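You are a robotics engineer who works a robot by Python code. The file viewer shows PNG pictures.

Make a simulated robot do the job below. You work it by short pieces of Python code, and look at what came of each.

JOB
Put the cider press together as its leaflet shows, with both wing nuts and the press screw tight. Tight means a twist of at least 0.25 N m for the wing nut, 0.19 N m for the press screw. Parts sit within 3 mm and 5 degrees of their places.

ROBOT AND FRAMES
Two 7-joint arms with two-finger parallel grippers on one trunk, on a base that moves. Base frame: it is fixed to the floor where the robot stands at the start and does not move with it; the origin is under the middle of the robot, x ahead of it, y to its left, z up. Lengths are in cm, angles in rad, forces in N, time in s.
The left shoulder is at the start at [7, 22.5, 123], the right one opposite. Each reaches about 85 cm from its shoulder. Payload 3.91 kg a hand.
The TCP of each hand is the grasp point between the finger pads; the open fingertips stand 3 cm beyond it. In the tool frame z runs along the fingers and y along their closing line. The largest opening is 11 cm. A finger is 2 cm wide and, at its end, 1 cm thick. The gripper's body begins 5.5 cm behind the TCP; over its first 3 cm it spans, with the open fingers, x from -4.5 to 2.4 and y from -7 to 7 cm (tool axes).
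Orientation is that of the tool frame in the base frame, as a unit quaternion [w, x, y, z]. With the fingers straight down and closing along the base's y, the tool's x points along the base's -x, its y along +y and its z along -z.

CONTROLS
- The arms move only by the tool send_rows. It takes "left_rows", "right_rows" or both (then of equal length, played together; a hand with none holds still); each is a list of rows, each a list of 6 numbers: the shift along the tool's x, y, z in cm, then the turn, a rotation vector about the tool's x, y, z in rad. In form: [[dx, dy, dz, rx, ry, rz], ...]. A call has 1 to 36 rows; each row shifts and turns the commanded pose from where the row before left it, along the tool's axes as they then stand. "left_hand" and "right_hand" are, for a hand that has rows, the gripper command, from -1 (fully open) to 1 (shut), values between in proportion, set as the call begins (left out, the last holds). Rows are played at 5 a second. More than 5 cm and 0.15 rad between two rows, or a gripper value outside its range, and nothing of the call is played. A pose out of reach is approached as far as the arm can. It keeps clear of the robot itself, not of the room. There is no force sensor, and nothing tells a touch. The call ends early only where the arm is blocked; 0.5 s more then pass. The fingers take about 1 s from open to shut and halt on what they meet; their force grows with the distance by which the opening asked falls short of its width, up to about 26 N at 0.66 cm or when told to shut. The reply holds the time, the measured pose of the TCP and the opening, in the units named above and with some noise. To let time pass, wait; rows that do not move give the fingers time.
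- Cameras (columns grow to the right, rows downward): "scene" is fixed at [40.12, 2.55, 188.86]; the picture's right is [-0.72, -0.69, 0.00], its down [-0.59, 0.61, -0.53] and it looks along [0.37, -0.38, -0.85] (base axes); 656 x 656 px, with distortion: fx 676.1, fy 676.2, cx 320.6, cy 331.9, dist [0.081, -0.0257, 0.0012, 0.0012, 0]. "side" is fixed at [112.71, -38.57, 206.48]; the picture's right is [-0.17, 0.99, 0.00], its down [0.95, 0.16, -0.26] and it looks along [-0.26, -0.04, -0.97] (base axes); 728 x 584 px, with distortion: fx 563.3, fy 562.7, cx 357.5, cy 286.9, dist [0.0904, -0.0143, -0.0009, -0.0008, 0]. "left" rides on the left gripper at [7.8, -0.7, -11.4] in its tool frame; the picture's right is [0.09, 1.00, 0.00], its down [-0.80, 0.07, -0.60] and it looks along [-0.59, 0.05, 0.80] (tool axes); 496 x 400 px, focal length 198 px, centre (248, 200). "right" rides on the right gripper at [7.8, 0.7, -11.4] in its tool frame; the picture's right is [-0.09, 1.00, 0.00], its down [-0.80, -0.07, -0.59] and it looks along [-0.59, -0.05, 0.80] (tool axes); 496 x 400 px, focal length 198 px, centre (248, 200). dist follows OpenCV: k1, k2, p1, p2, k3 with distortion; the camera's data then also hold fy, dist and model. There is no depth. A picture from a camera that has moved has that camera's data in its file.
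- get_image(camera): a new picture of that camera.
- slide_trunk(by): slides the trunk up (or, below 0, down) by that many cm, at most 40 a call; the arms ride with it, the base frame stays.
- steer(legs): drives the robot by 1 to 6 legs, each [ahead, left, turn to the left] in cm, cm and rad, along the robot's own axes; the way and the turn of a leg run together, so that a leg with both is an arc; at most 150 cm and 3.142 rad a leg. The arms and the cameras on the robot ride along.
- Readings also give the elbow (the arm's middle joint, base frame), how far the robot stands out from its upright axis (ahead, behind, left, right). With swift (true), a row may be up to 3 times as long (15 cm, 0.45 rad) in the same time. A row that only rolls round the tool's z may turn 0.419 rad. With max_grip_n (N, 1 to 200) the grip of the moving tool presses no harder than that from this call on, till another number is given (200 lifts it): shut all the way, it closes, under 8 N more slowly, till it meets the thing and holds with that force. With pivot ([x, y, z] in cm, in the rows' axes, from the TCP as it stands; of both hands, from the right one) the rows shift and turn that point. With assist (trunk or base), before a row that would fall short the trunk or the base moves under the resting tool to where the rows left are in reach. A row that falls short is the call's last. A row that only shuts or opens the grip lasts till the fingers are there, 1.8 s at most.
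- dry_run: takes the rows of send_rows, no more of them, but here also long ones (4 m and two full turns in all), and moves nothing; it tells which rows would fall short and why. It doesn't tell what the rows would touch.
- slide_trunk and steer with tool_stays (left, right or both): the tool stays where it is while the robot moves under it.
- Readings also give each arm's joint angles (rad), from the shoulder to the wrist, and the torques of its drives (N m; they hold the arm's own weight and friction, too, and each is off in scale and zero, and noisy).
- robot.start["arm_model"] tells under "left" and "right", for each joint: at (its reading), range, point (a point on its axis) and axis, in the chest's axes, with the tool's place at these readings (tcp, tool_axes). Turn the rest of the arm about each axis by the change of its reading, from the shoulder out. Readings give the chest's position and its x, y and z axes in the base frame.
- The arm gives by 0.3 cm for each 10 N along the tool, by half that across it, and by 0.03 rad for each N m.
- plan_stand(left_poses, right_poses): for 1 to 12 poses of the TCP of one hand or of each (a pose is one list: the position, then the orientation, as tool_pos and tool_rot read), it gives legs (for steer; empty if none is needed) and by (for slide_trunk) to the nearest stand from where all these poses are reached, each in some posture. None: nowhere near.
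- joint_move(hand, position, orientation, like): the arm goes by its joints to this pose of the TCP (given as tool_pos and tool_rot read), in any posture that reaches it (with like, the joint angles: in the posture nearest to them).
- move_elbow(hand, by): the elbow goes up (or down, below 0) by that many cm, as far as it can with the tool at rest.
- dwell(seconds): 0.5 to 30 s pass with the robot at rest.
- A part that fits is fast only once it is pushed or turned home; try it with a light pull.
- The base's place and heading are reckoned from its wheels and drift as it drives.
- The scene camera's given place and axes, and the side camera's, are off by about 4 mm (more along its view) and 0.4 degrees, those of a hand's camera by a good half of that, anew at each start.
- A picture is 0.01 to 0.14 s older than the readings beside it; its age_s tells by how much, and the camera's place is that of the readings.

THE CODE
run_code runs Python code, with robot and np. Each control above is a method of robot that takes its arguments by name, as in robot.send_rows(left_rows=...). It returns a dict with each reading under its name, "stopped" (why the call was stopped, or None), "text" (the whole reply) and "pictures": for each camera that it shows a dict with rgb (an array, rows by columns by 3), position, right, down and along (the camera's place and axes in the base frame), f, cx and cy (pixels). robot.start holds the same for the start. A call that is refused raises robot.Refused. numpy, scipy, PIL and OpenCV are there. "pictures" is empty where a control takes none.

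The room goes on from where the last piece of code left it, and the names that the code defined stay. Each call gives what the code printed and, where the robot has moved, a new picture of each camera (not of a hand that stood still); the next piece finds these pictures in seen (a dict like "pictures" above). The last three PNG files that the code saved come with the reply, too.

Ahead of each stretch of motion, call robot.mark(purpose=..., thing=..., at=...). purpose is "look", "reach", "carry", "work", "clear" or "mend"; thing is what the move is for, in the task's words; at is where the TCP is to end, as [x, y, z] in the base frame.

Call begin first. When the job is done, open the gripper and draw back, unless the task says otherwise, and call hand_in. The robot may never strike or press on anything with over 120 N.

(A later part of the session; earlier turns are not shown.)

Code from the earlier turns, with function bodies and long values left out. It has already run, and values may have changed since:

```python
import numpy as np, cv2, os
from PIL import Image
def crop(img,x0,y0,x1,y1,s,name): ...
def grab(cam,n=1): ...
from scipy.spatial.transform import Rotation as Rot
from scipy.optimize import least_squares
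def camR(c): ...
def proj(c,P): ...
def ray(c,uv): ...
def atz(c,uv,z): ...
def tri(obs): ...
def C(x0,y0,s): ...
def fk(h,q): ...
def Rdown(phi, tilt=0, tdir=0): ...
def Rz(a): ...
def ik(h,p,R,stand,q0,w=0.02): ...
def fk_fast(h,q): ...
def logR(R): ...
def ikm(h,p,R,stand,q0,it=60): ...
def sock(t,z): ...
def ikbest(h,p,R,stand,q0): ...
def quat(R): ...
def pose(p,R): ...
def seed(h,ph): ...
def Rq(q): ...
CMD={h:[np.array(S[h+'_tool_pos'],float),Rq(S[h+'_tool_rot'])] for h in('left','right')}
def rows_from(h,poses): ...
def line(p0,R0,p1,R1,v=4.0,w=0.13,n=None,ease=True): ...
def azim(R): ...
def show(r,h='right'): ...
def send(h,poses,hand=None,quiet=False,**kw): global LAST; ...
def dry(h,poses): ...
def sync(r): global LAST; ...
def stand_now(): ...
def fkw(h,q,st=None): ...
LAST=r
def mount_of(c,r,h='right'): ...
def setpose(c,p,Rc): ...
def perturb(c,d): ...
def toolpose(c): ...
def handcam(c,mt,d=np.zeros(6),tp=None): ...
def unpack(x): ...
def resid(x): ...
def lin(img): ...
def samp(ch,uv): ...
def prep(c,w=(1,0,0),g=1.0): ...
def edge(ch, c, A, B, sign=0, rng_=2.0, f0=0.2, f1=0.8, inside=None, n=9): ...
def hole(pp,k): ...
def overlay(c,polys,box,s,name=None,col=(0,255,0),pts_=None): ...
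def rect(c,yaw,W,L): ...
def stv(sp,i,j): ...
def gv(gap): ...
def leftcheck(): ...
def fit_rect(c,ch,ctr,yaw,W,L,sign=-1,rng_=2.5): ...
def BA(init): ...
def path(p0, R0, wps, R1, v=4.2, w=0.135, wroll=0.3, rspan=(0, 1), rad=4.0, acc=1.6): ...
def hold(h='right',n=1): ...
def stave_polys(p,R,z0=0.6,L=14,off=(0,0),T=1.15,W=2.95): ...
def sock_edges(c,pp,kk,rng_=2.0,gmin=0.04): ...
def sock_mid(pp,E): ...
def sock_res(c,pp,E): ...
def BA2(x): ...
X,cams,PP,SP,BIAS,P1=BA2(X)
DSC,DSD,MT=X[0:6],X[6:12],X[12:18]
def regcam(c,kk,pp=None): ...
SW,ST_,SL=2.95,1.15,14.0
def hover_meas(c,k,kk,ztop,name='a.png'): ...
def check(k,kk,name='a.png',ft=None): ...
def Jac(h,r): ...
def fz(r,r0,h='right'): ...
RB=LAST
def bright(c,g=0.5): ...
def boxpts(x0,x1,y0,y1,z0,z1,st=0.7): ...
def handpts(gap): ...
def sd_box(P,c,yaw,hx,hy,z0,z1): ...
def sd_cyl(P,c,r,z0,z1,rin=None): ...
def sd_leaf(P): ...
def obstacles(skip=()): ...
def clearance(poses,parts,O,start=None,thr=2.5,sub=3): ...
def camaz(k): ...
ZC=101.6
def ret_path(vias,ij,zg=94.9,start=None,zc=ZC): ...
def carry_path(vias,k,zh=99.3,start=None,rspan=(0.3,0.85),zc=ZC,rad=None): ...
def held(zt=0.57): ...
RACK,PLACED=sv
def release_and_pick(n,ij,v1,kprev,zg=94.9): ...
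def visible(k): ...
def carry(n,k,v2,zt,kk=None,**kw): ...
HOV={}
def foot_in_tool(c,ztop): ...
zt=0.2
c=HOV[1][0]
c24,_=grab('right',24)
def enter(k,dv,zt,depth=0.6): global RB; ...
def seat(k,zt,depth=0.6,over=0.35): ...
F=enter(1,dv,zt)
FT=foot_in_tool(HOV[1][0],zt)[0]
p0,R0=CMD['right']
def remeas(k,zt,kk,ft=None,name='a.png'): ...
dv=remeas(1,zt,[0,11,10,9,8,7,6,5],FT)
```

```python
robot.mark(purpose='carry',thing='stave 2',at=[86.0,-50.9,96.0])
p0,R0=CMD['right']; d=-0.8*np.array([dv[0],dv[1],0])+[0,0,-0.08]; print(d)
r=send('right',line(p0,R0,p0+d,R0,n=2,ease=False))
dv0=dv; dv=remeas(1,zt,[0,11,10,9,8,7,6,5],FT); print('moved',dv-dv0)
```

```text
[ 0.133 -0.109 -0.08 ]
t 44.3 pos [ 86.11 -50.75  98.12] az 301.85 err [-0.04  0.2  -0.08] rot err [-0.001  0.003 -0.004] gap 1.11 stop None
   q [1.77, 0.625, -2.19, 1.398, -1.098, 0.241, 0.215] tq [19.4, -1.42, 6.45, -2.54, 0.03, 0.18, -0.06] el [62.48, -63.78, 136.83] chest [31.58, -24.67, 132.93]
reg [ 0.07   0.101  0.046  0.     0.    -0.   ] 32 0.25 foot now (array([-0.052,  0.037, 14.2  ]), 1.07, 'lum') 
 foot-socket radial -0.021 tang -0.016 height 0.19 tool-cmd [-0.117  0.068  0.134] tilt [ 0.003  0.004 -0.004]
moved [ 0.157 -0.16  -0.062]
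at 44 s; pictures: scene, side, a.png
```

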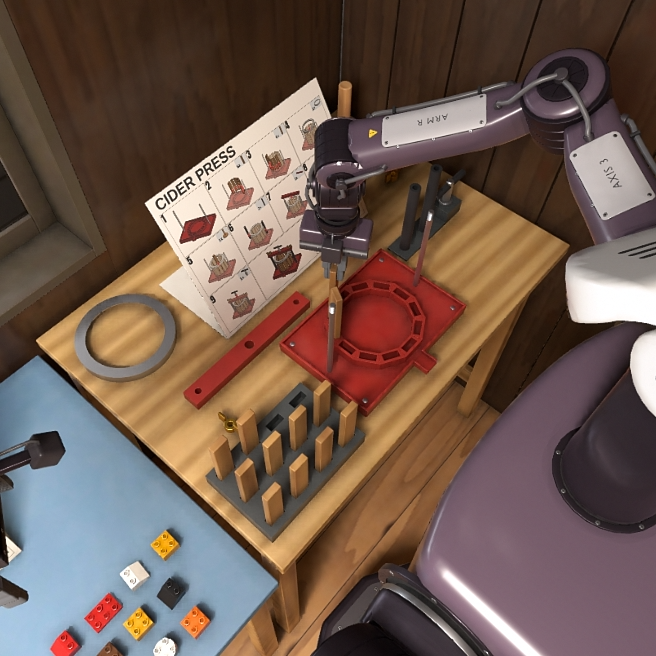

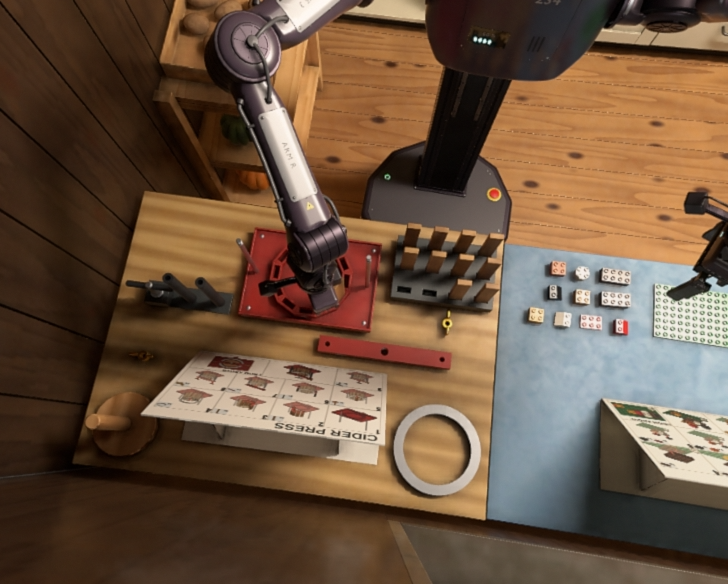

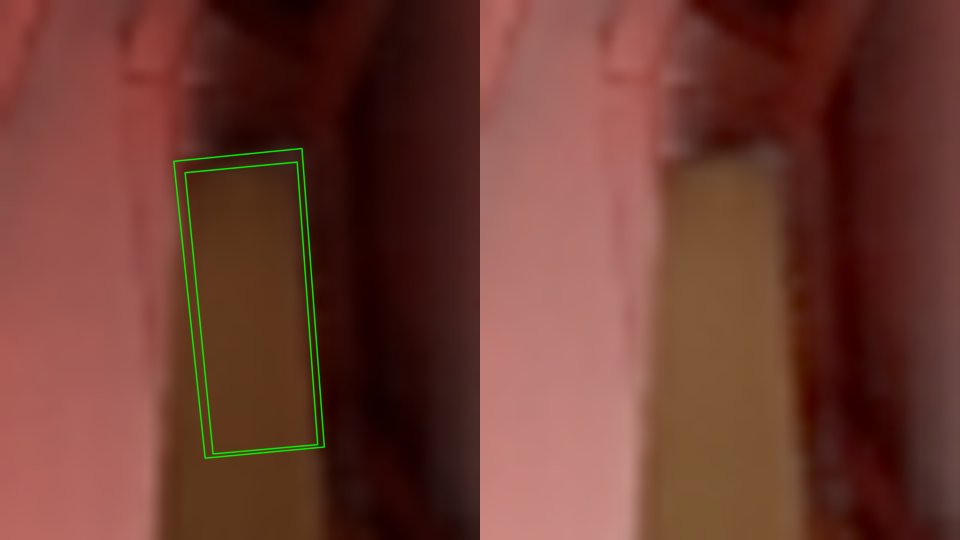

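```python
def enter(k,h,depth=0.5,dxy=(0,0)):
    global RB
    RB=LAST; p0,R0=CMD['right']; p1=p0+[dxy[0],dxy[1],0]
    r=send('right',[(p1-[0,0,h*0.6],R0),(p1-[0,0,h+0.12],R0),(p1-[0,0,h+depth],R0)]); F=fz(r,RB); print('enter Fz',F)
    return F
F=enter(1,dv[2],dxy=(-0.01,0.025))
if F<3.5:
    robot.mark(purpose='work',thing='stave 2',at=[86.1,-50.9,96.0])
    F,ztop=seat(1,zt,depth=0.5,over=0.7)
    p0,R0=CMD['right']; r=send('right',line(p0,R0,p0+[0,0,0.85],R0,n=4,ease=False)); print('pull Fz',fz(r,RB))
    check(1,[0,11,10,9,8,7,6,5]);
```

```text
t 45.1 pos [ 86.07 -50.82  97.5 ] az 301.85 err [-0.07  0.1  -0.  ] rot err [-0.001  0.003 -0.004] gap 1.11 stop None
   q [1.754, 0.62, -2.192, 1.388, -1.086, 0.236, 0.215] tq [20.23, -1.0, 6.61, -2.42, 0.05, 0.17, -0.07] el [62.83, -63.77, 136.79] chest [31.58, -24.66, 132.93]
enter Fz -1.3
t 46.2 pos [ 86.24 -50.74  96.09] az 301.59 err [0.1  0.18 0.9 ] rot err [-0.004  0.002 -0.008] gap 1.13 stop None
   q [1.684, 0.609, -2.147, 1.335, -1.093, 0.204, 0.183] tq [10.35, -1.48, 3.01, -1.34, 0.7, 0.12, -0.1] el [63.28, -63.08, 135.02] chest [31.22, -24.46, 133.07]
seat Fz 17.4
seat: tool z 96.13, stave top z 95.93 (home 95.83) tool-socket [ 0.16 -0.03]
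t 47.1 pos [ 86.28 -50.79  96.11] az 301.85 err [0.14 0.13 0.07] rot err [ 0.     0.004 -0.004] gap 1.13 stop None
   q [1.688, 0.618, -2.143, 1.346, -1.096, 0.202, 0.183] tq [19.42, -0.62, 6.47, -2.4, 0.16, 0.0, -0.04] el [63.03, -63.44, 135.13] chest [31.54, -24.57, 133.1]
pull Fz 0.0
reg [-0.021  0.052  0.136 -0.     0.001 -0.001] 31 0.25 tool [ 86.1   -50.831  96.154] tool-cmd [-0.04   0.094  0.112] foot-socket [ 0.033  0.038 -1.982]
at 47 s; pictures: scene, right, side, a.png
```

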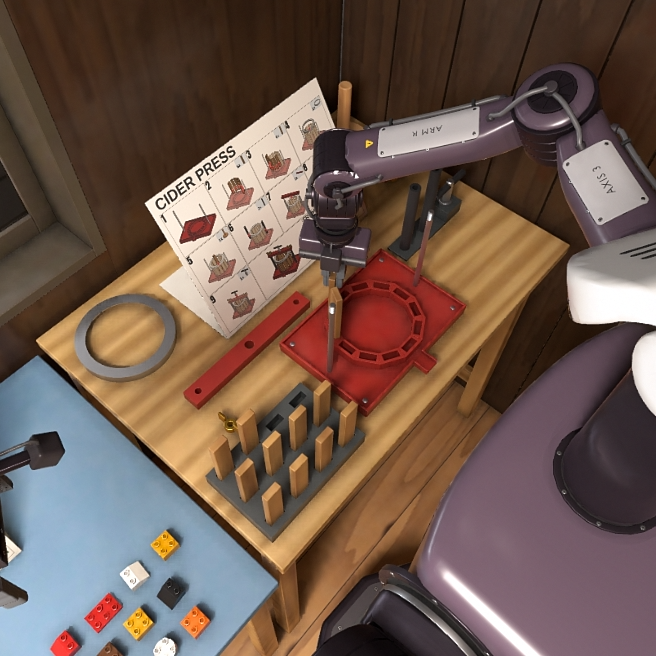

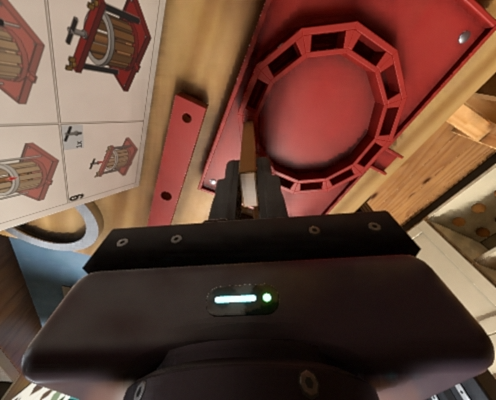

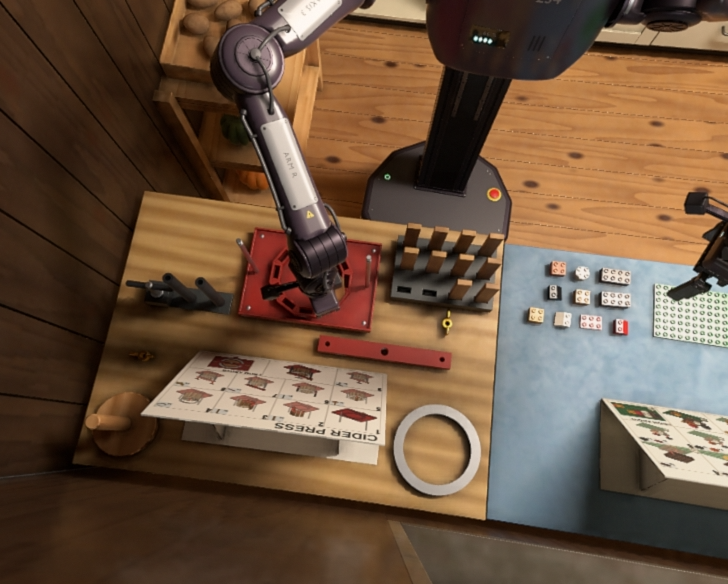

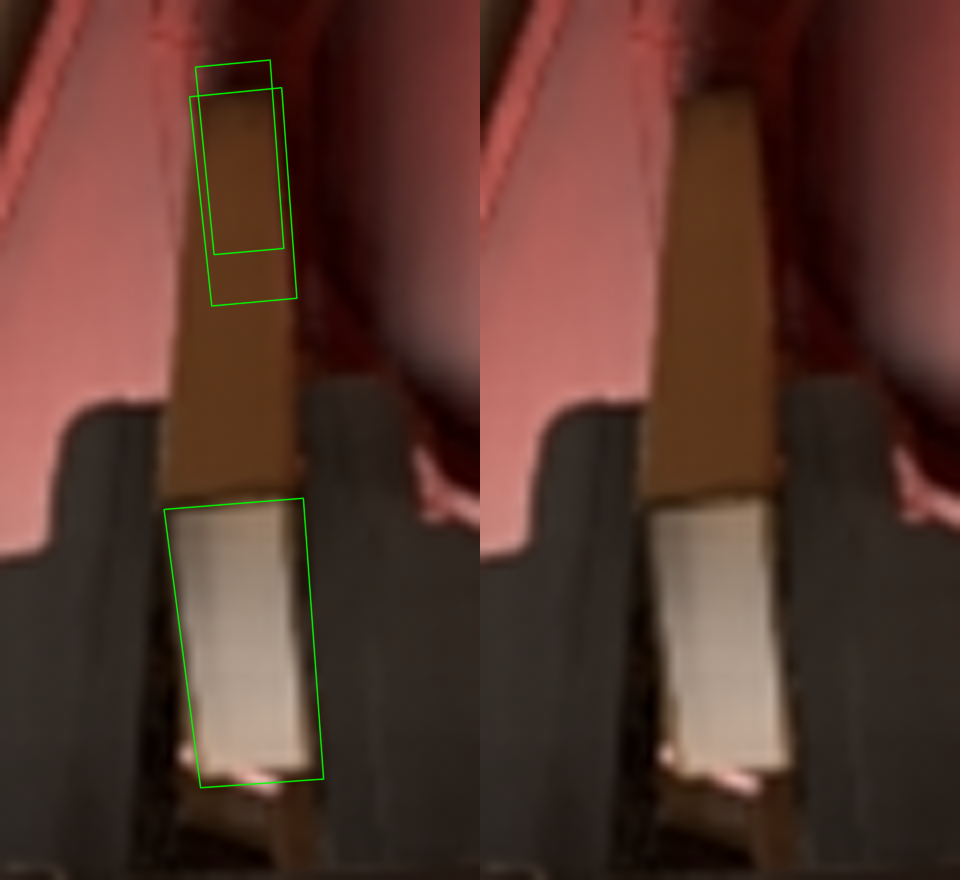

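```python
p0,R0=CMD['right']; r=send('right',line(p0,R0,p0+[0,0,0.18],R0,n=2,ease=False)); print('pull Fz',fz(r,RB))
check(1,[0,11,10,9,8,7,6,5],None);
```

```text
t 48.3 pos [ 86.15 -50.95  96.25] az 301.85 err [ 0.01 -0.03  0.03] rot err [ 0.003  0.005 -0.004] gap 1.1 stop None
   q [1.693, 0.623, -2.142, 1.351, -1.098, 0.206, 0.182] tq [20.65, -0.27, 6.51, -2.92, -0.05, -0.11, -0.06] el [62.9, -63.78, 135.21] chest [31.58, -24.59, 133.12]
pull Fz -2.0
reg [-0.059  0.151  0.007  0.001  0.001 -0.001] 31 0.24 tool [ 86.117 -50.884  96.323] tool-cmd [-0.023  0.04   0.102] foot-socket [ 0.033  0.002 -1.812]
at 48 s; pictures: scene, side
```

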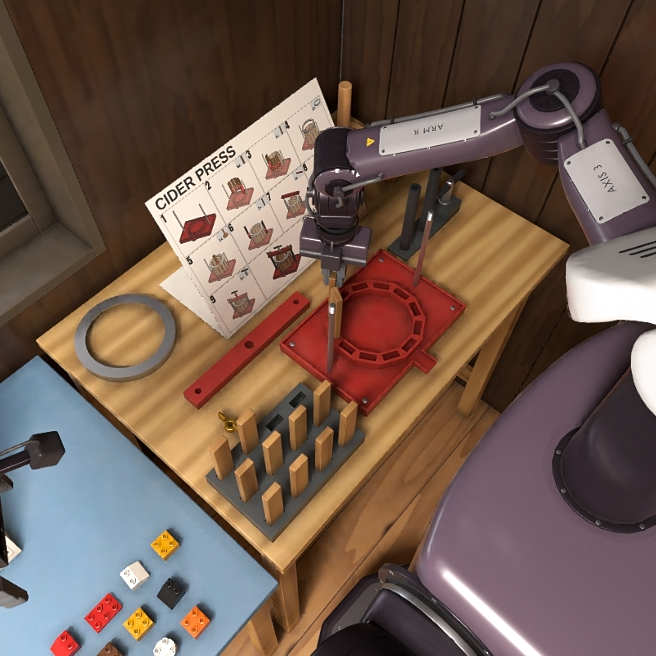

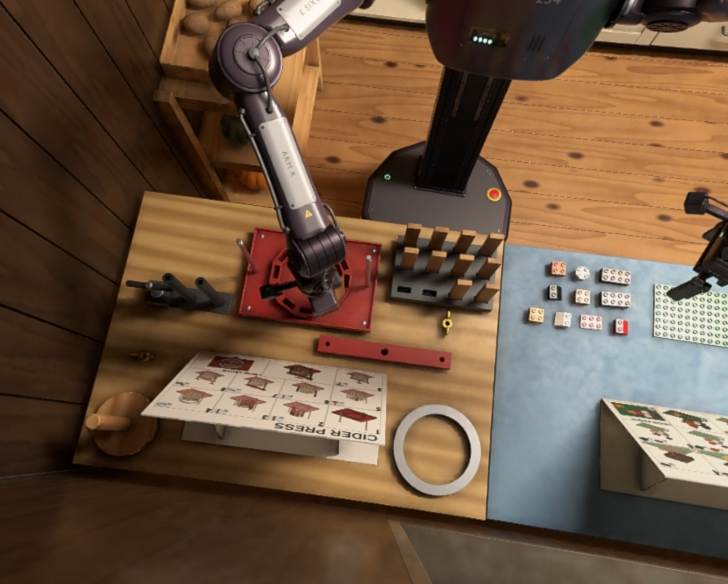

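```python
def release_and_pick(n,ij,v1,kprev,zg=94.9,gap=2.8):
    t=stv(SP,*ij)
    robot.mark(purpose='clear',thing='stave %d'%(n-1),at=[float(v) for v in CMD['right'][0][:2]]+[ZC])
    send('right',hold(),hand=gv(gap),quiet=True)
    a=ret_path(v1,ij,zg); cl=clearance(a,handpts(gap),obstacles(['s%d'%kprev,'r%d%d'%ij]),None,2.0,2); print('ret',cl)
    assert all(v[0]>1.0 or v[1]<2 for v in cl.values())
    tx=robot.dry_run(right_rows=rows_from('right',a))['text']; assert 'every row is in reach' in tx,tx
    robot.mark(purpose='reach',thing='stave %d'%n,at=[float(t[0]),float(t[1]),zg])
    r1=send('right',a,quiet=True)
    assert not r1['stopped'] and np.linalg.norm(np.array(r1['right_tool_pos'])-CMD['right'][0])<0.6
    r=send('right',hold(),hand=1)
    assert 0.95<r['right_finger_gap']<1.25
    RACK.discard(ij)
    c,_=grab('right',3); PICK[n]=c
    zs=[r1['right_tool_pos'][2],r['right_tool_pos'][2],toolpose(c)[0][2],toolpose(r1['pictures']['right'])[0][2] if 'right' in r1['pictures'] else zg,zg+0.05]
    print('grasp z',np.round(zs,2))
    return float(np.mean(zs))-SP[2]+0.03
PICK={}
def rt(k,dv):
    t=PP[2]+np.radians(30*k); return np.array([dv[0]*np.cos(t)+dv[1]*np.sin(t),-dv[0]*np.sin(t)+dv[1]*np.cos(t)])
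def insert(n,k,dv,zt,kk,over=0.3):
    o=foot_in_tool(HOV[k][0],zt); assert o is not None; ft=o[0]
    assert np.abs(rt(k,dv)).max()<0.6
    for it in range(3):
        p0,R0=CMD['right']; d=np.array([-0.8*dv[0],-0.8*dv[1],-(dv[2]-0.3) if it==0 else -0.04])
        send('right',line(p0,R0,p0+d,R0,n=2,ease=False),quiet=True)
        dv=remeas(k,zt,kk,ft,'b.png')
        if np.abs(rt(k,dv)).max()<0.11: break
    F=enter(k,dv[2],dxy=-0.7*dv[:2])
    if F>3.5: print('NOT IN'); return False
    robot.mark(purpose='work',thing='stave %d'%n,at=[float(v) for v in CMD['right'][0][:2]]+[95.83+zt])
    F,ztop=seat(k,zt,depth=0.5,over=over)
    return F>1.5 and abs(ztop-95.85)<0.3
p0,R0=CMD['right']; r=send('right',line(p0,R0,p0+[0,0,-0.4],R0,n=1,ease=False)); print('Fz',fz(r,RB))
zt=release_and_pick(3,(2,2),[(85.5,-40)],1)
kk=[11,10,9,8,7,6,5,4]
dv,tp,ok=carry(3,0,[(86,-34),(91.5,-51.5)],zt,kk=kk)
print(insert(3,0,dv,zt,kk))
```

```text
t 49.0 pos [ 86.17 -50.91  96.09] az 301.85 err [0.03 0.01 0.27] rot err [ 0.006  0.003 -0.004] gap 1.1 stop None
   q [1.686, 0.621, -2.142, 1.342, -1.093, 0.206, 0.176] tq [17.68, -0.21, 4.99, -3.18, -0.08, -0.34, -0.15] el [62.99, -63.77, 134.75] chest [31.51, -24.59, 133.1]
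Fz 3.8
ret {('fing', 's2'): (1.75, 1), ('fing', 'r12'): (1.8, 11)}
t 54.2 pos [ 78.   -22.    94.92] az 272.11 err [0.13 0.11 0.02] rot err [-0.004  0.001 -0.001] gap 1.13 stop None
   q [1.592, 0.024, -2.009, 1.363, -1.148, 0.105, 1.309] tq [18.79, -0.38, 6.58, -1.34, -0.07, 0.26, -0.03] el [67.66, -46.57, 132.82] chest [31.48, -24.41, 133.3]
grasp z [94.78 94.92 94.92 94.9  94.95]
carry {('stave', 's1'): (0.84, 11), ('fing', 's1'): (1.45, 12)}
t 57.3 pos [ 87.35 -54.58  99.27] az 272.27 err [0.25 0.12 0.09] rot err [-0.007  0.001  0.004] gap 1.11 stop None
   q [1.763, 0.665, -2.168, 1.316, -1.141, 0.257, 0.613] tq [20.7, -0.48, 6.49, -2.93, -0.02, 0.19, -0.07] el [62.02, -64.9, 136.58] chest [31.7, -24.66, 132.99]
reg [0.016 0.103 0.048 0.001 0.    0.001] 32 0.22 foot in tool (array([ 0.053,  0.001, 14.468]), 1.24, 'lum') 
 foot-socket radial 0.182 tang 0.017 height 0.80 tool-cmd [0.188 0.107 0.022] tilt [-0.002  0.001  0.002]
reg [ 0.007  0.003  0.096  0.     0.001 -0.   ] 32 0.21 foot now (array([ 0.029,  0.009, 14.468]), 1.15, 'lum') 
 foot-socket radial -0.031 tang -0.092 height 0.27 tool-cmd [ 0.131  0.023 -0.011] tilt [-0.003  0.001  0.001]
t 59.7 pos [ 87.04 -54.55  97.9 ] az 272.11 err [ 0.07  0.1  -0.02] rot err [-0.007 -0.002  0.001] gap 1.11 stop None
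   q [1.737, 0.667, -2.168, 1.316, -1.121, 0.239, 0.62] tq [19.51, -1.38, 6.76, -2.54, -0.26, 0.52, -0.14] el [61.99, -64.72, 136.01] chest [31.62, -24.61, 132.99]
enter Fz 0.8
t 60.7 pos [ 87.05 -54.53  96.22] az 272.11 err [0.08 0.12 0.21] rot err [-0.006 -0.     0.001] gap 1.11 stop None
   q [1.696, 0.656, -2.168, 1.286, -1.091, 0.232, 0.611] tq [16.46, -1.59, 4.92, -1.91, -0.18, 0.77, -0.09] el [62.12, -64.59, 134.98] chest [31.54, -24.56, 133.0]
seat Fz 7.4
seat: tool z 96.31, stave top z 95.84 (home 95.83) tool-socket [-0.09  0.08]
True
at 61 s; pictures: scene, right, side, a.png, b.png
```

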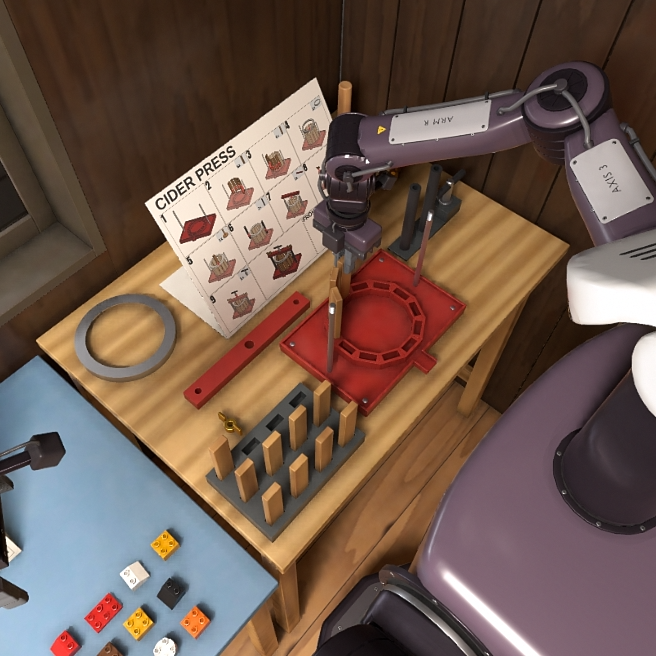

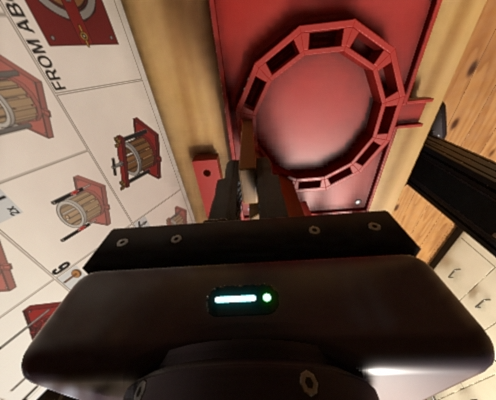

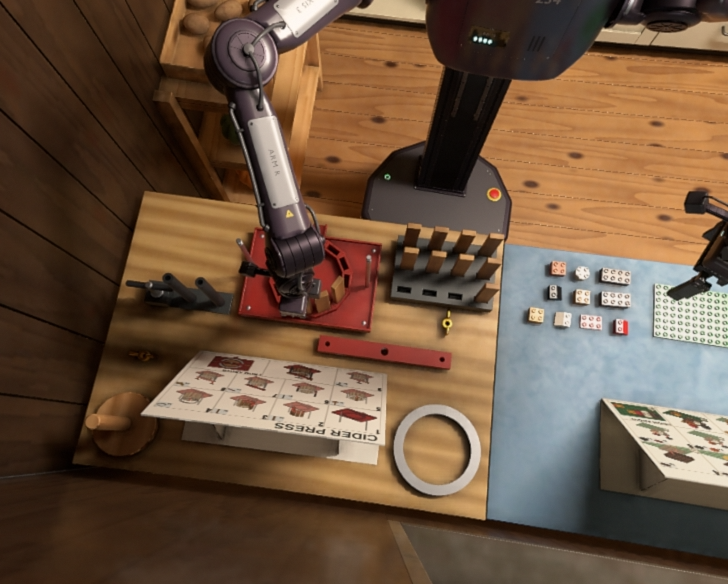

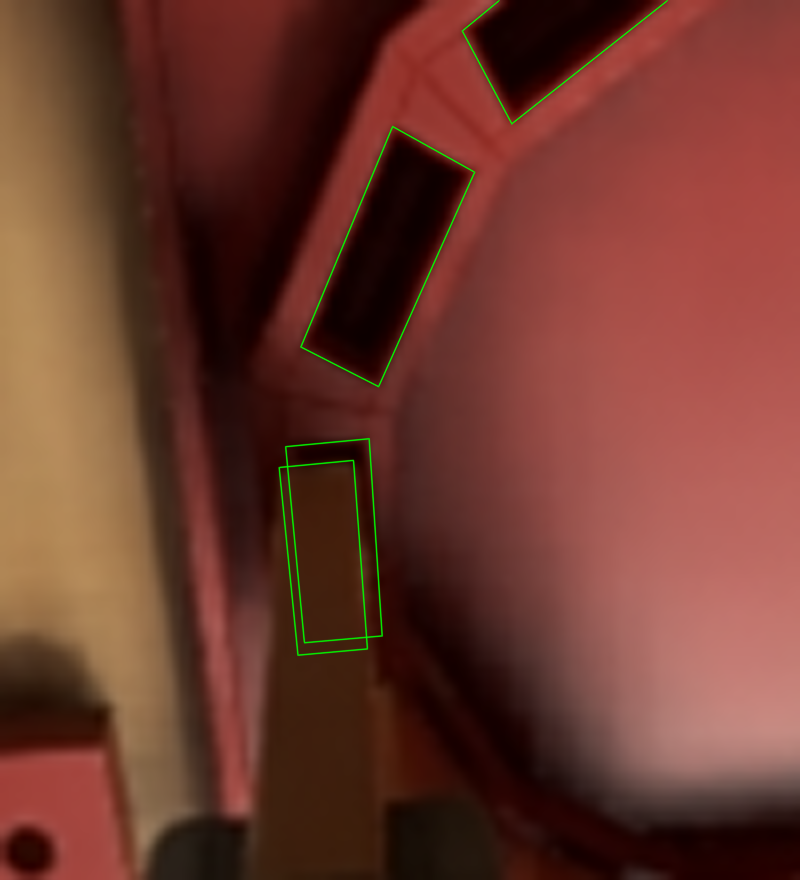

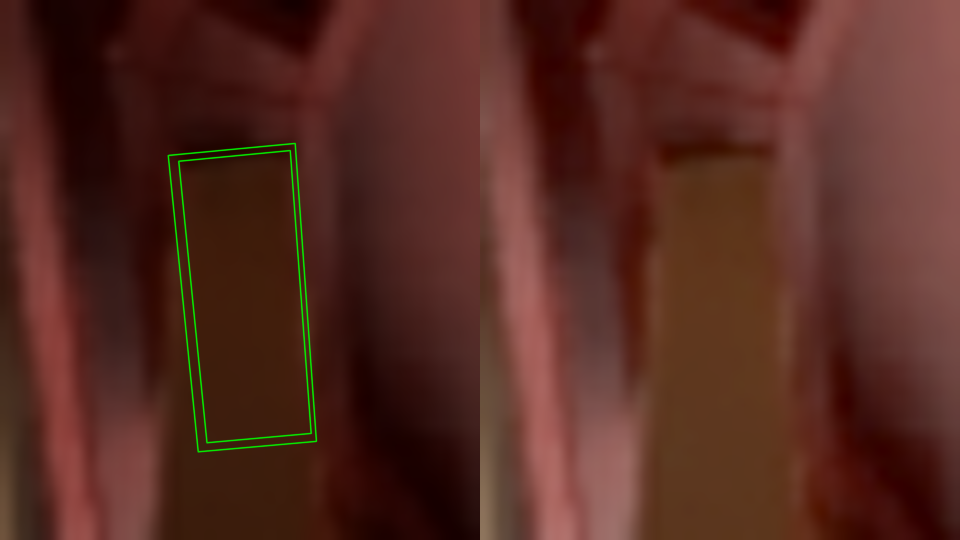

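```python
zt=release_and_pick(4,(1,0),[(73.5,-47)],0)
kk=[10,9,8,7,6,5,4,3]
dv,tp,ok=carry(4,11,[(72.8,-46),(81,-55.8)],zt,kk=kk)
ok=insert(4,11,dv,zt,kk); print(ok)
if ok:
    zt=release_and_pick(5,(0,0),[(72,-46)],11)
    kk=[9,8,7,6,5,4,3]
    dv,tp,ok=carry(5,10,[(68.5,-43),(80,-57)],zt,kk=kk)
    ok=insert(5,10,dv,zt,kk); print(ok)
```

```text
ret {('fing', 's1'): (1.51, 0), ('fing', 'rodL'): (1.54, 6), ('fing', 'r00'): (1.8, 11)}
t 66.0 pos [ 73.   -33.82  94.91] az 272.11 err [0.18 0.07 0.01] rot err [-0.004  0.001 -0.001] gap 1.12 stop None
   q [1.634, 0.436, -2.046, 1.808, -1.126, -0.051, 1.302] tq [17.08, -0.58, 7.11, -0.39, -0.06, 0.33, -0.03] el [65.7, -58.77, 133.91] chest [31.42, -24.41, 133.26]
grasp z [94.91 94.91 95.02 94.9  94.95]
carry {('stave', 's0'): (0.86, 9), ('fing', 's0'): (1.47, 11)}
t 69.4 pos [ 86.4  -58.62  99.32] az 242.10 err [0.23 0.12 0.09] rot err [-0.002 -0.001  0.001] gap 1.11 stop None
   q [1.733, 0.77, -2.114, 1.311, -1.178, 0.218, 1.026] tq [19.43, -1.74, 6.77, -2.7, -0.02, 0.23, -0.01] el [60.01, -67.09, 135.75] chest [31.59, -24.78, 133.22]
reg [ 0.042  0.013  0.033  0.001 -0.    -0.   ] 32 0.2 foot in tool (array([ 0.029,  0.047, 14.511]), 1.28, 'lum') 
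 foot-socket radial 0.062 tang 0.188 height 0.83 tool-cmd [0.192 0.115 0.054] tilt [ 0.002 -0.     0.003]
reg [ 0.016 -0.017  0.03   0.     0.    -0.002] 32 0.24 foot now (array([-0.006,  0.029, 14.511]), 1.25, 'lum') 
 foot-socket radial -0.048 tang -0.012 height 0.31 tool-cmd [0.107 0.09  0.06 ] tilt [ 0.003 -0.001  0.003]
t 71.0 pos [ 86.04 -58.78  97.87] az 242.10 err [-0.05  0.07 -0.02] rot err [ 0.001 -0.002  0.001] gap 1.11 stop None
   q [1.705, 0.773, -2.115, 1.306, -1.152, 0.204, 1.026] tq [19.09, -1.61, 6.54, -2.77, -0.15, 0.35, -0.13] el [60.09, -67.25, 135.29] chest [31.59, -24.78, 133.22]
enter Fz 0.5
t 72.0 pos [ 86.04 -58.67  96.37] az 242.10 err [-0.05  0.18  0.39] rot err [-0.004 -0.005  0.001] gap 1.11 stop None
   q [1.667, 0.757, -2.114, 1.279, -1.126, 0.194, 1.025] tq [15.04, -1.65, 4.81, -1.81, 0.08, 0.6, -0.08] el [60.61, -66.87, 134.62] chest [31.39, -24.57, 133.19]
seat Fz 8.6
seat: tool z 96.42, stave top z 95.91 (home 95.83) tool-socket [-0.1   0.06]
True
ret {('fing', 's0'): (1.65, 1)}
t 78.0 pos [ 67.18 -34.04  94.86] az 272.27 err [-0.15  0.06 -0.04] rot err [-0.003 -0.     0.002] gap 1.11 stop None
   q [1.628, 0.48, -2.049, 2.007, -1.138, -0.141, 1.433] tq [14.85, -0.5, 6.2, 0.79, 0.07, 0.25, -0.07] el [65.07, -59.78, 133.6] chest [31.54, -24.42, 132.9]
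grasp z [94.82 94.86 94.89 94.9  94.95]
carry {('stave', 's11'): (0.93, 13), ('fing', 's11'): (1.45, 14)}
t 82.1 pos [ 83.26 -61.86  99.27] az 212.27 err [-0.09 -0.09  0.1 ] rot err [-0.001 -0.004  0.004] gap 1.11 stop None
   q [1.759, 0.922, -2.096, 1.424, -1.21, 0.164, 1.503] tq [17.92, -2.21, 7.08, -1.71, -0.15, 0.22, -0.07] el [56.85, -70.52, 135.4] chest [31.53, -24.65, 132.79]
reg [ 0.009 -0.017  0.002 -0.    -0.    -0.   ] 28 0.24 foot in tool (array([ 0.105,  0.038, 14.458]), 1.35, 'chroma') 
 foot-socket radial 0.127 tang -0.120 height 0.97 tool-cmd [-0.003 -0.176  0.193] tilt [ 0.002 -0.005  0.002]
reg [-0.001  0.001  0.086  0.001  0.    -0.001] 28 0.28 foot now (array([ 0.105,  0.037, 14.458]), 1.27, 'chroma') 
 foot-socket radial -0.066 tang 0.049 height 0.13 tool-cmd [ 0.048 -0.066  0.022] tilt [ 0.002 -0.003  0.   ]
t 83.8 pos [ 83.49 -61.67  97.69] az 212.16 err [ 0.12  0.02 -0.18] rot err [0.    0.    0.002] gap 1.11 stop None
   q [1.723, 0.904, -2.096, 1.403, -1.18, 0.155, 1.504] tq [18.21, -1.08, 7.11, -1.59, -0.04, 0.16, -0.03] el [57.59, -70.01, 134.78] chest [31.56, -24.64, 132.79]
enter Fz -1.0
t 84.8 pos [ 83.41 -61.63  96.35] az 212.16 err [0.04 0.06 0.39] rot err [-0.004 -0.001  0.002] gap 1.11 stop None
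   q [1.684, 0.888, -2.096, 1.377, -1.15, 0.147, 1.503] tq [14.27, -2.03, 4.93, -1.89, 0.25, 0.34, 0.0] el [57.94, -69.43, 134.03] chest [31.35, -24.52, 132.64]
seat Fz 7.2
seat: tool z 96.41, stave top z 95.95 (home 95.83) tool-socket [0.08 0.17]
True
at 85 s; pictures: scene, right, side, a.png, b.png
```

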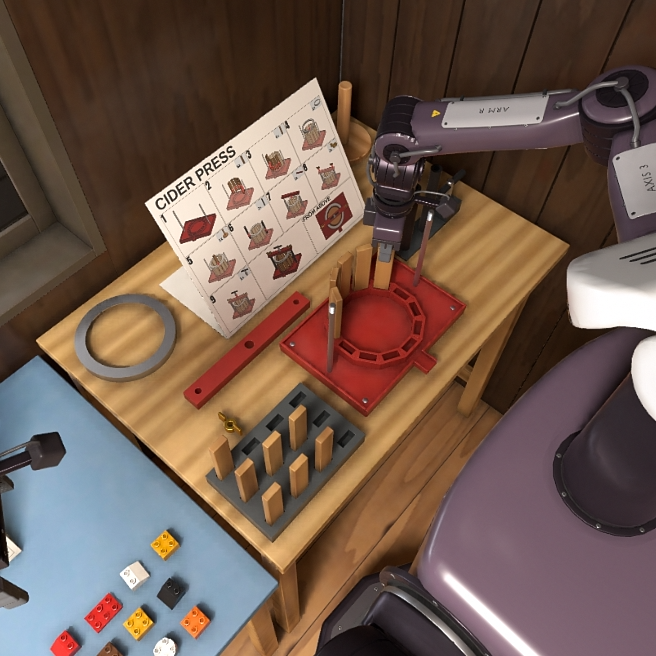

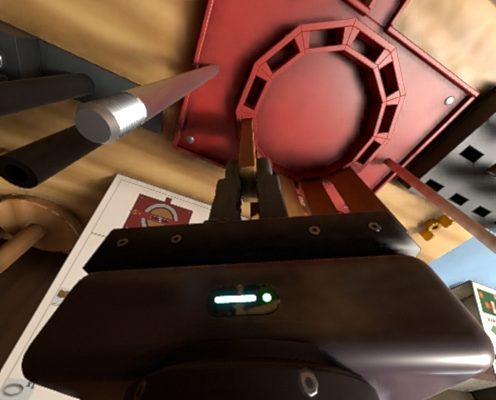

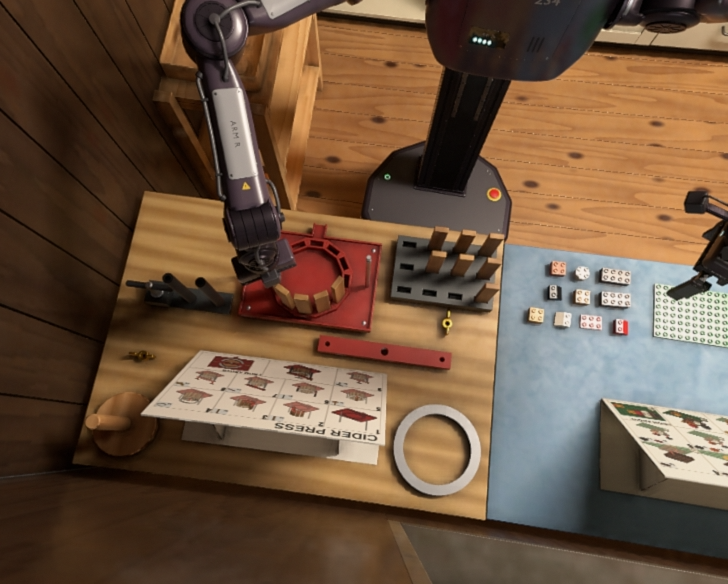

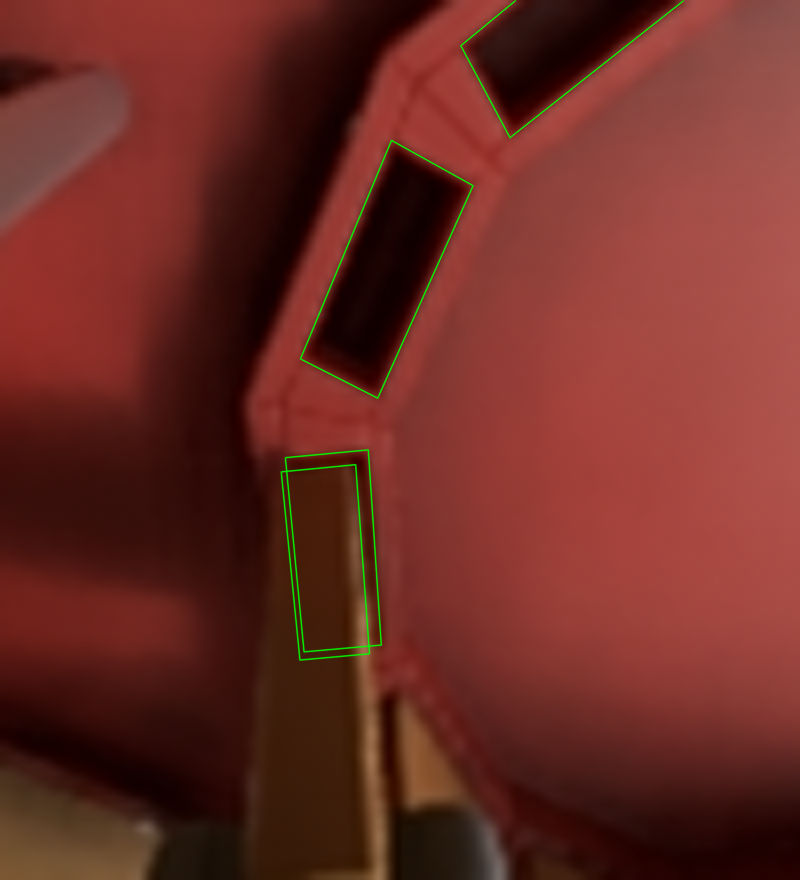

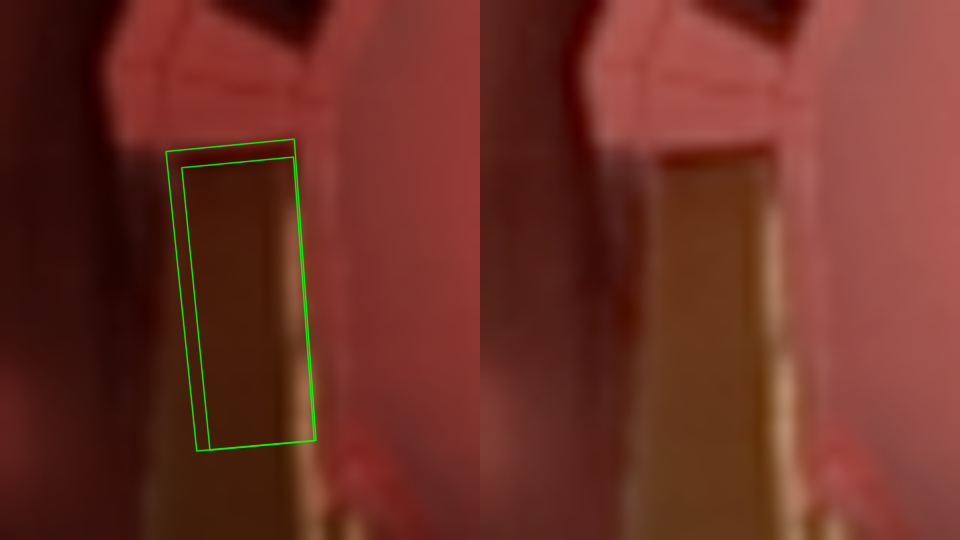

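```python
c,_=grab('right',12); cc,(p,R),d,n,md=regcam(c,[9,8,7,6,5,4,3]); RODV=cc
def circ(c,r,z=None,n=36):
    t=np.linspace(0,2*np.pi,n,endpoint=False); return np.c_[c[0]+r*np.cos(t),c[1]+r*np.sin(t),np.full(n,c[2] if z is None else z)]
t=PP[2]; ey=np.array([-np.sin(t),np.cos(t),0]); CEN=np.array([PP[0],PP[1],0])
rodR=CEN-12.77*ey; rodL=CEN+12.77*ey; print(rodR,rodL,P1['rodRtop'],P1['rodLtop'])
overlay(cc,[circ(rodR,0.5,102.85),circ(rodR,0.5,100.85),circ(rodR,0.5,81.85),circ(P1['sl1'],1.1),circ(P1['sl2'],1.1)],(0,40,240,200),6,'a.png');
```

```text
[ 79.56  -67.748   0.   ] [ 78.646 -42.225   0.   ] [ 79.65  -67.76  102.838] [ 78.632 -42.25  102.841]
at 85 s; pictures: a.png
```

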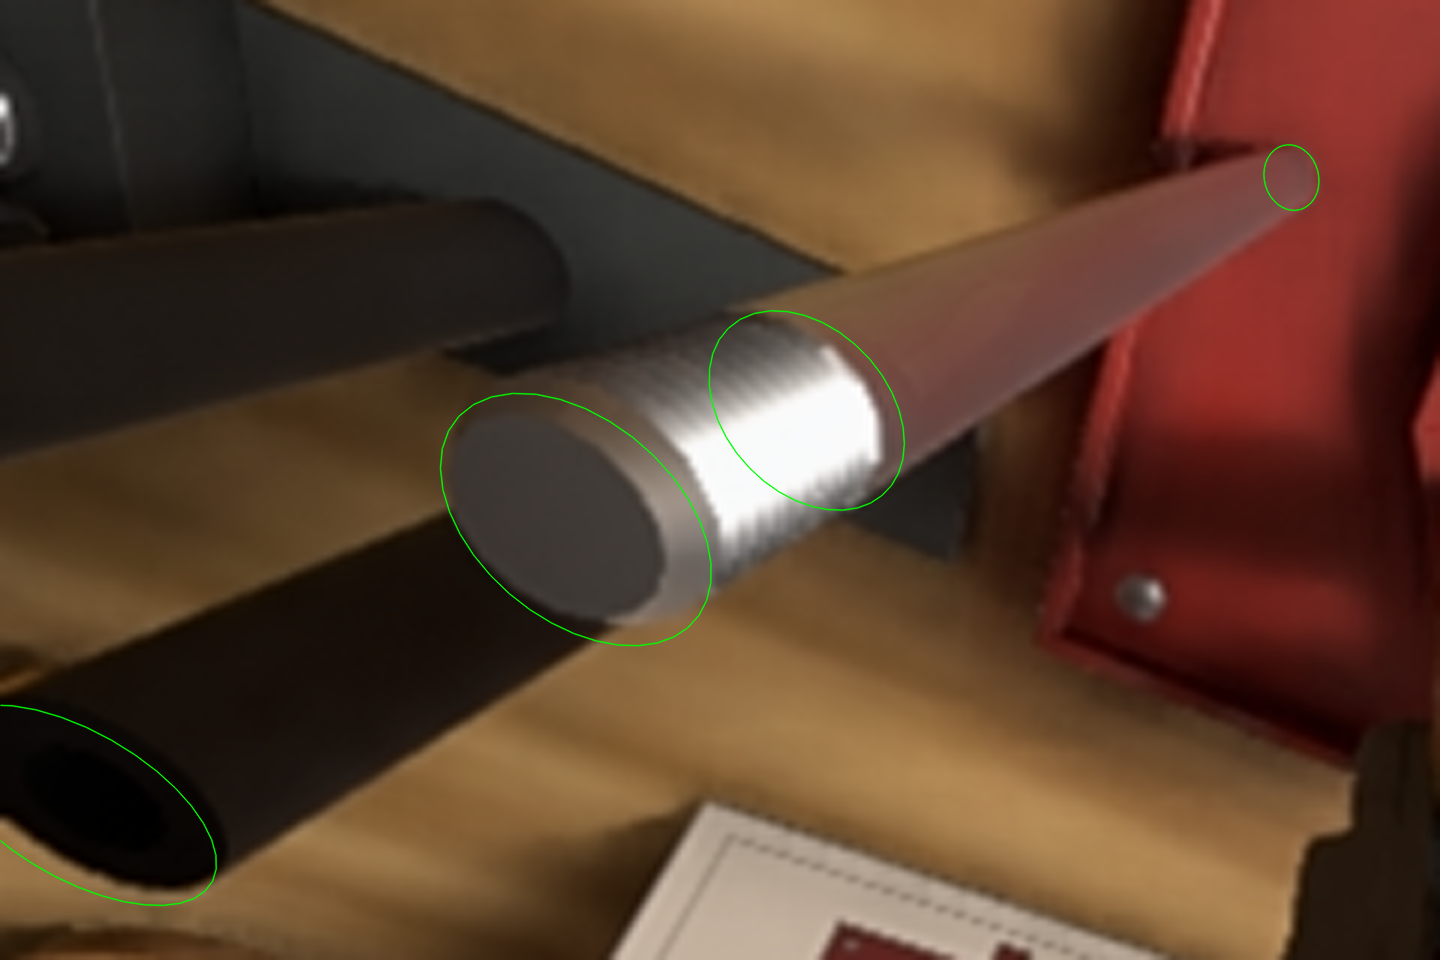

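```python
zt=release_and_pick(6,(1,1),[(73,-47),(72.3,-41)],10,zg=96.35)
kk=[8,7,6,5,4,3]
dv,tp,ok=carry(6,9,[(72.8,-45),(78,-58)],zt,kk=kk)
print(zt)
assert abs(foot_in_tool(HOV[9][0],zt)[0][0])<0.4
ok=insert(6,9,dv,zt,kk,over=0.1); print(ok)
```

```text
ret {('fing', 's11'): (1.47, 0)}
t 90.9 pos [ 72.66 -28.03  96.23] az 272.11 err [ 0.06  0.07 -0.12] rot err [ 0.001  0.004 -0.001] gap 1.07 stop None
   q [1.639, 0.279, -1.99, 1.747, -1.161, -0.003, 1.405] tq [16.77, 0.19, 6.01, -0.27, -0.13, 0.07, -0.13] el [67.02, -53.94, 133.99] chest [31.52, -24.53, 133.12]
grasp z [96.22 96.23 96.36 96.35 96.4 ]
carry {('stave', 's10'): (0.93, 17)}
t 95.8 pos [ 79.58 -62.95 100.76] az 182.29 err [0.19 0.03 0.16] rot err [-0.004  0.002  0.004] gap 1.07 stop None
   q [1.819, 1.051, -2.117, 1.587, -1.241, 0.113, 2.042] tq [15.4, -3.11, 7.47, -1.24, -0.14, 0.19, -0.04] el [53.85, -72.55, 136.41] chest [31.53, -24.8, 133.23]
reg [-0.04  -0.137  0.012 -0.     0.    -0.001] 24 0.24 foot in tool (array([ 0.2  , -0.011, 15.885]), 1.28, 'lum') 
 foot-socket radial 0.083 tang -0.031 height 0.89 tool-cmd [ 0.208 -0.003  0.108] tilt [-0.004  0.002  0.005]
1.884727247491283
reg [ 0.077 -0.047  0.024 -0.    -0.001 -0.001] 24 0.26 foot now (array([ 0.206,  0.015, 15.885]), 1.26, 'chroma') 
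 foot-socket radial 0.080 tang -0.115 height 0.31 tool-cmd [ 0.    -0.142  0.119] tilt [ 0.001 -0.004 -0.004]
reg [ 0.125 -0.057 -0.011 -0.001 -0.001 -0.001] 24 0.24 foot now (array([ 0.157,  0.019, 15.885]), 1.26, 'chroma') 
 foot-socket radial -0.007 tang -0.116 height 0.32 tool-cmd [-0.063 -0.099  0.168] tilt [-0.001 -0.002 -0.002]
reg [-0.018 -0.097  0.186  0.     0.     0.   ] 24 0.25 foot now (array([ 0.188,  0.005, 15.885]), 1.23, 'lum') 
 foot-socket radial -0.144 tang 0.077 height 0.08 tool-cmd [ 0.068  0.023 -0.033] tilt [ 0.001  0.    -0.001]
t 99.3 pos [ 79.59 -63.01  99.27] az 182.06 err [ 0.05 -0.06 -0.08] rot err [0.004 0.002 0.   ] gap 1.07 stop None
   q [1.782, 1.044, -2.115, 1.566, -1.208, 0.11, 2.037] tq [15.97, -1.89, 7.43, -1.2, -0.04, 0.05, -0.03] el [53.77, -72.53, 135.54] chest [31.53, -24.79, 133.23]
enter Fz 0.0
t 100.3 pos [ 79.58 -63.04  97.69] az 182.06 err [ 0.04 -0.09  0.05] rot err [0.002 0.    0.   ] gap 1.07 stop None
   q [1.742, 1.033, -2.117, 1.546, -1.171, 0.096, 2.035] tq [15.04, -1.52, 6.55, -1.08, 0.01, 0.08, 0.0] el [54.48, -71.97, 135.07] chest [31.49, -24.77, 133.23]
seat Fz 2.6
seat: tool z 97.75, stave top z 95.87 (home 95.83) tool-socket [ 0.21 -0.06]
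True
at 100 s; pictures: scene, right, side, a.png, b.png
```

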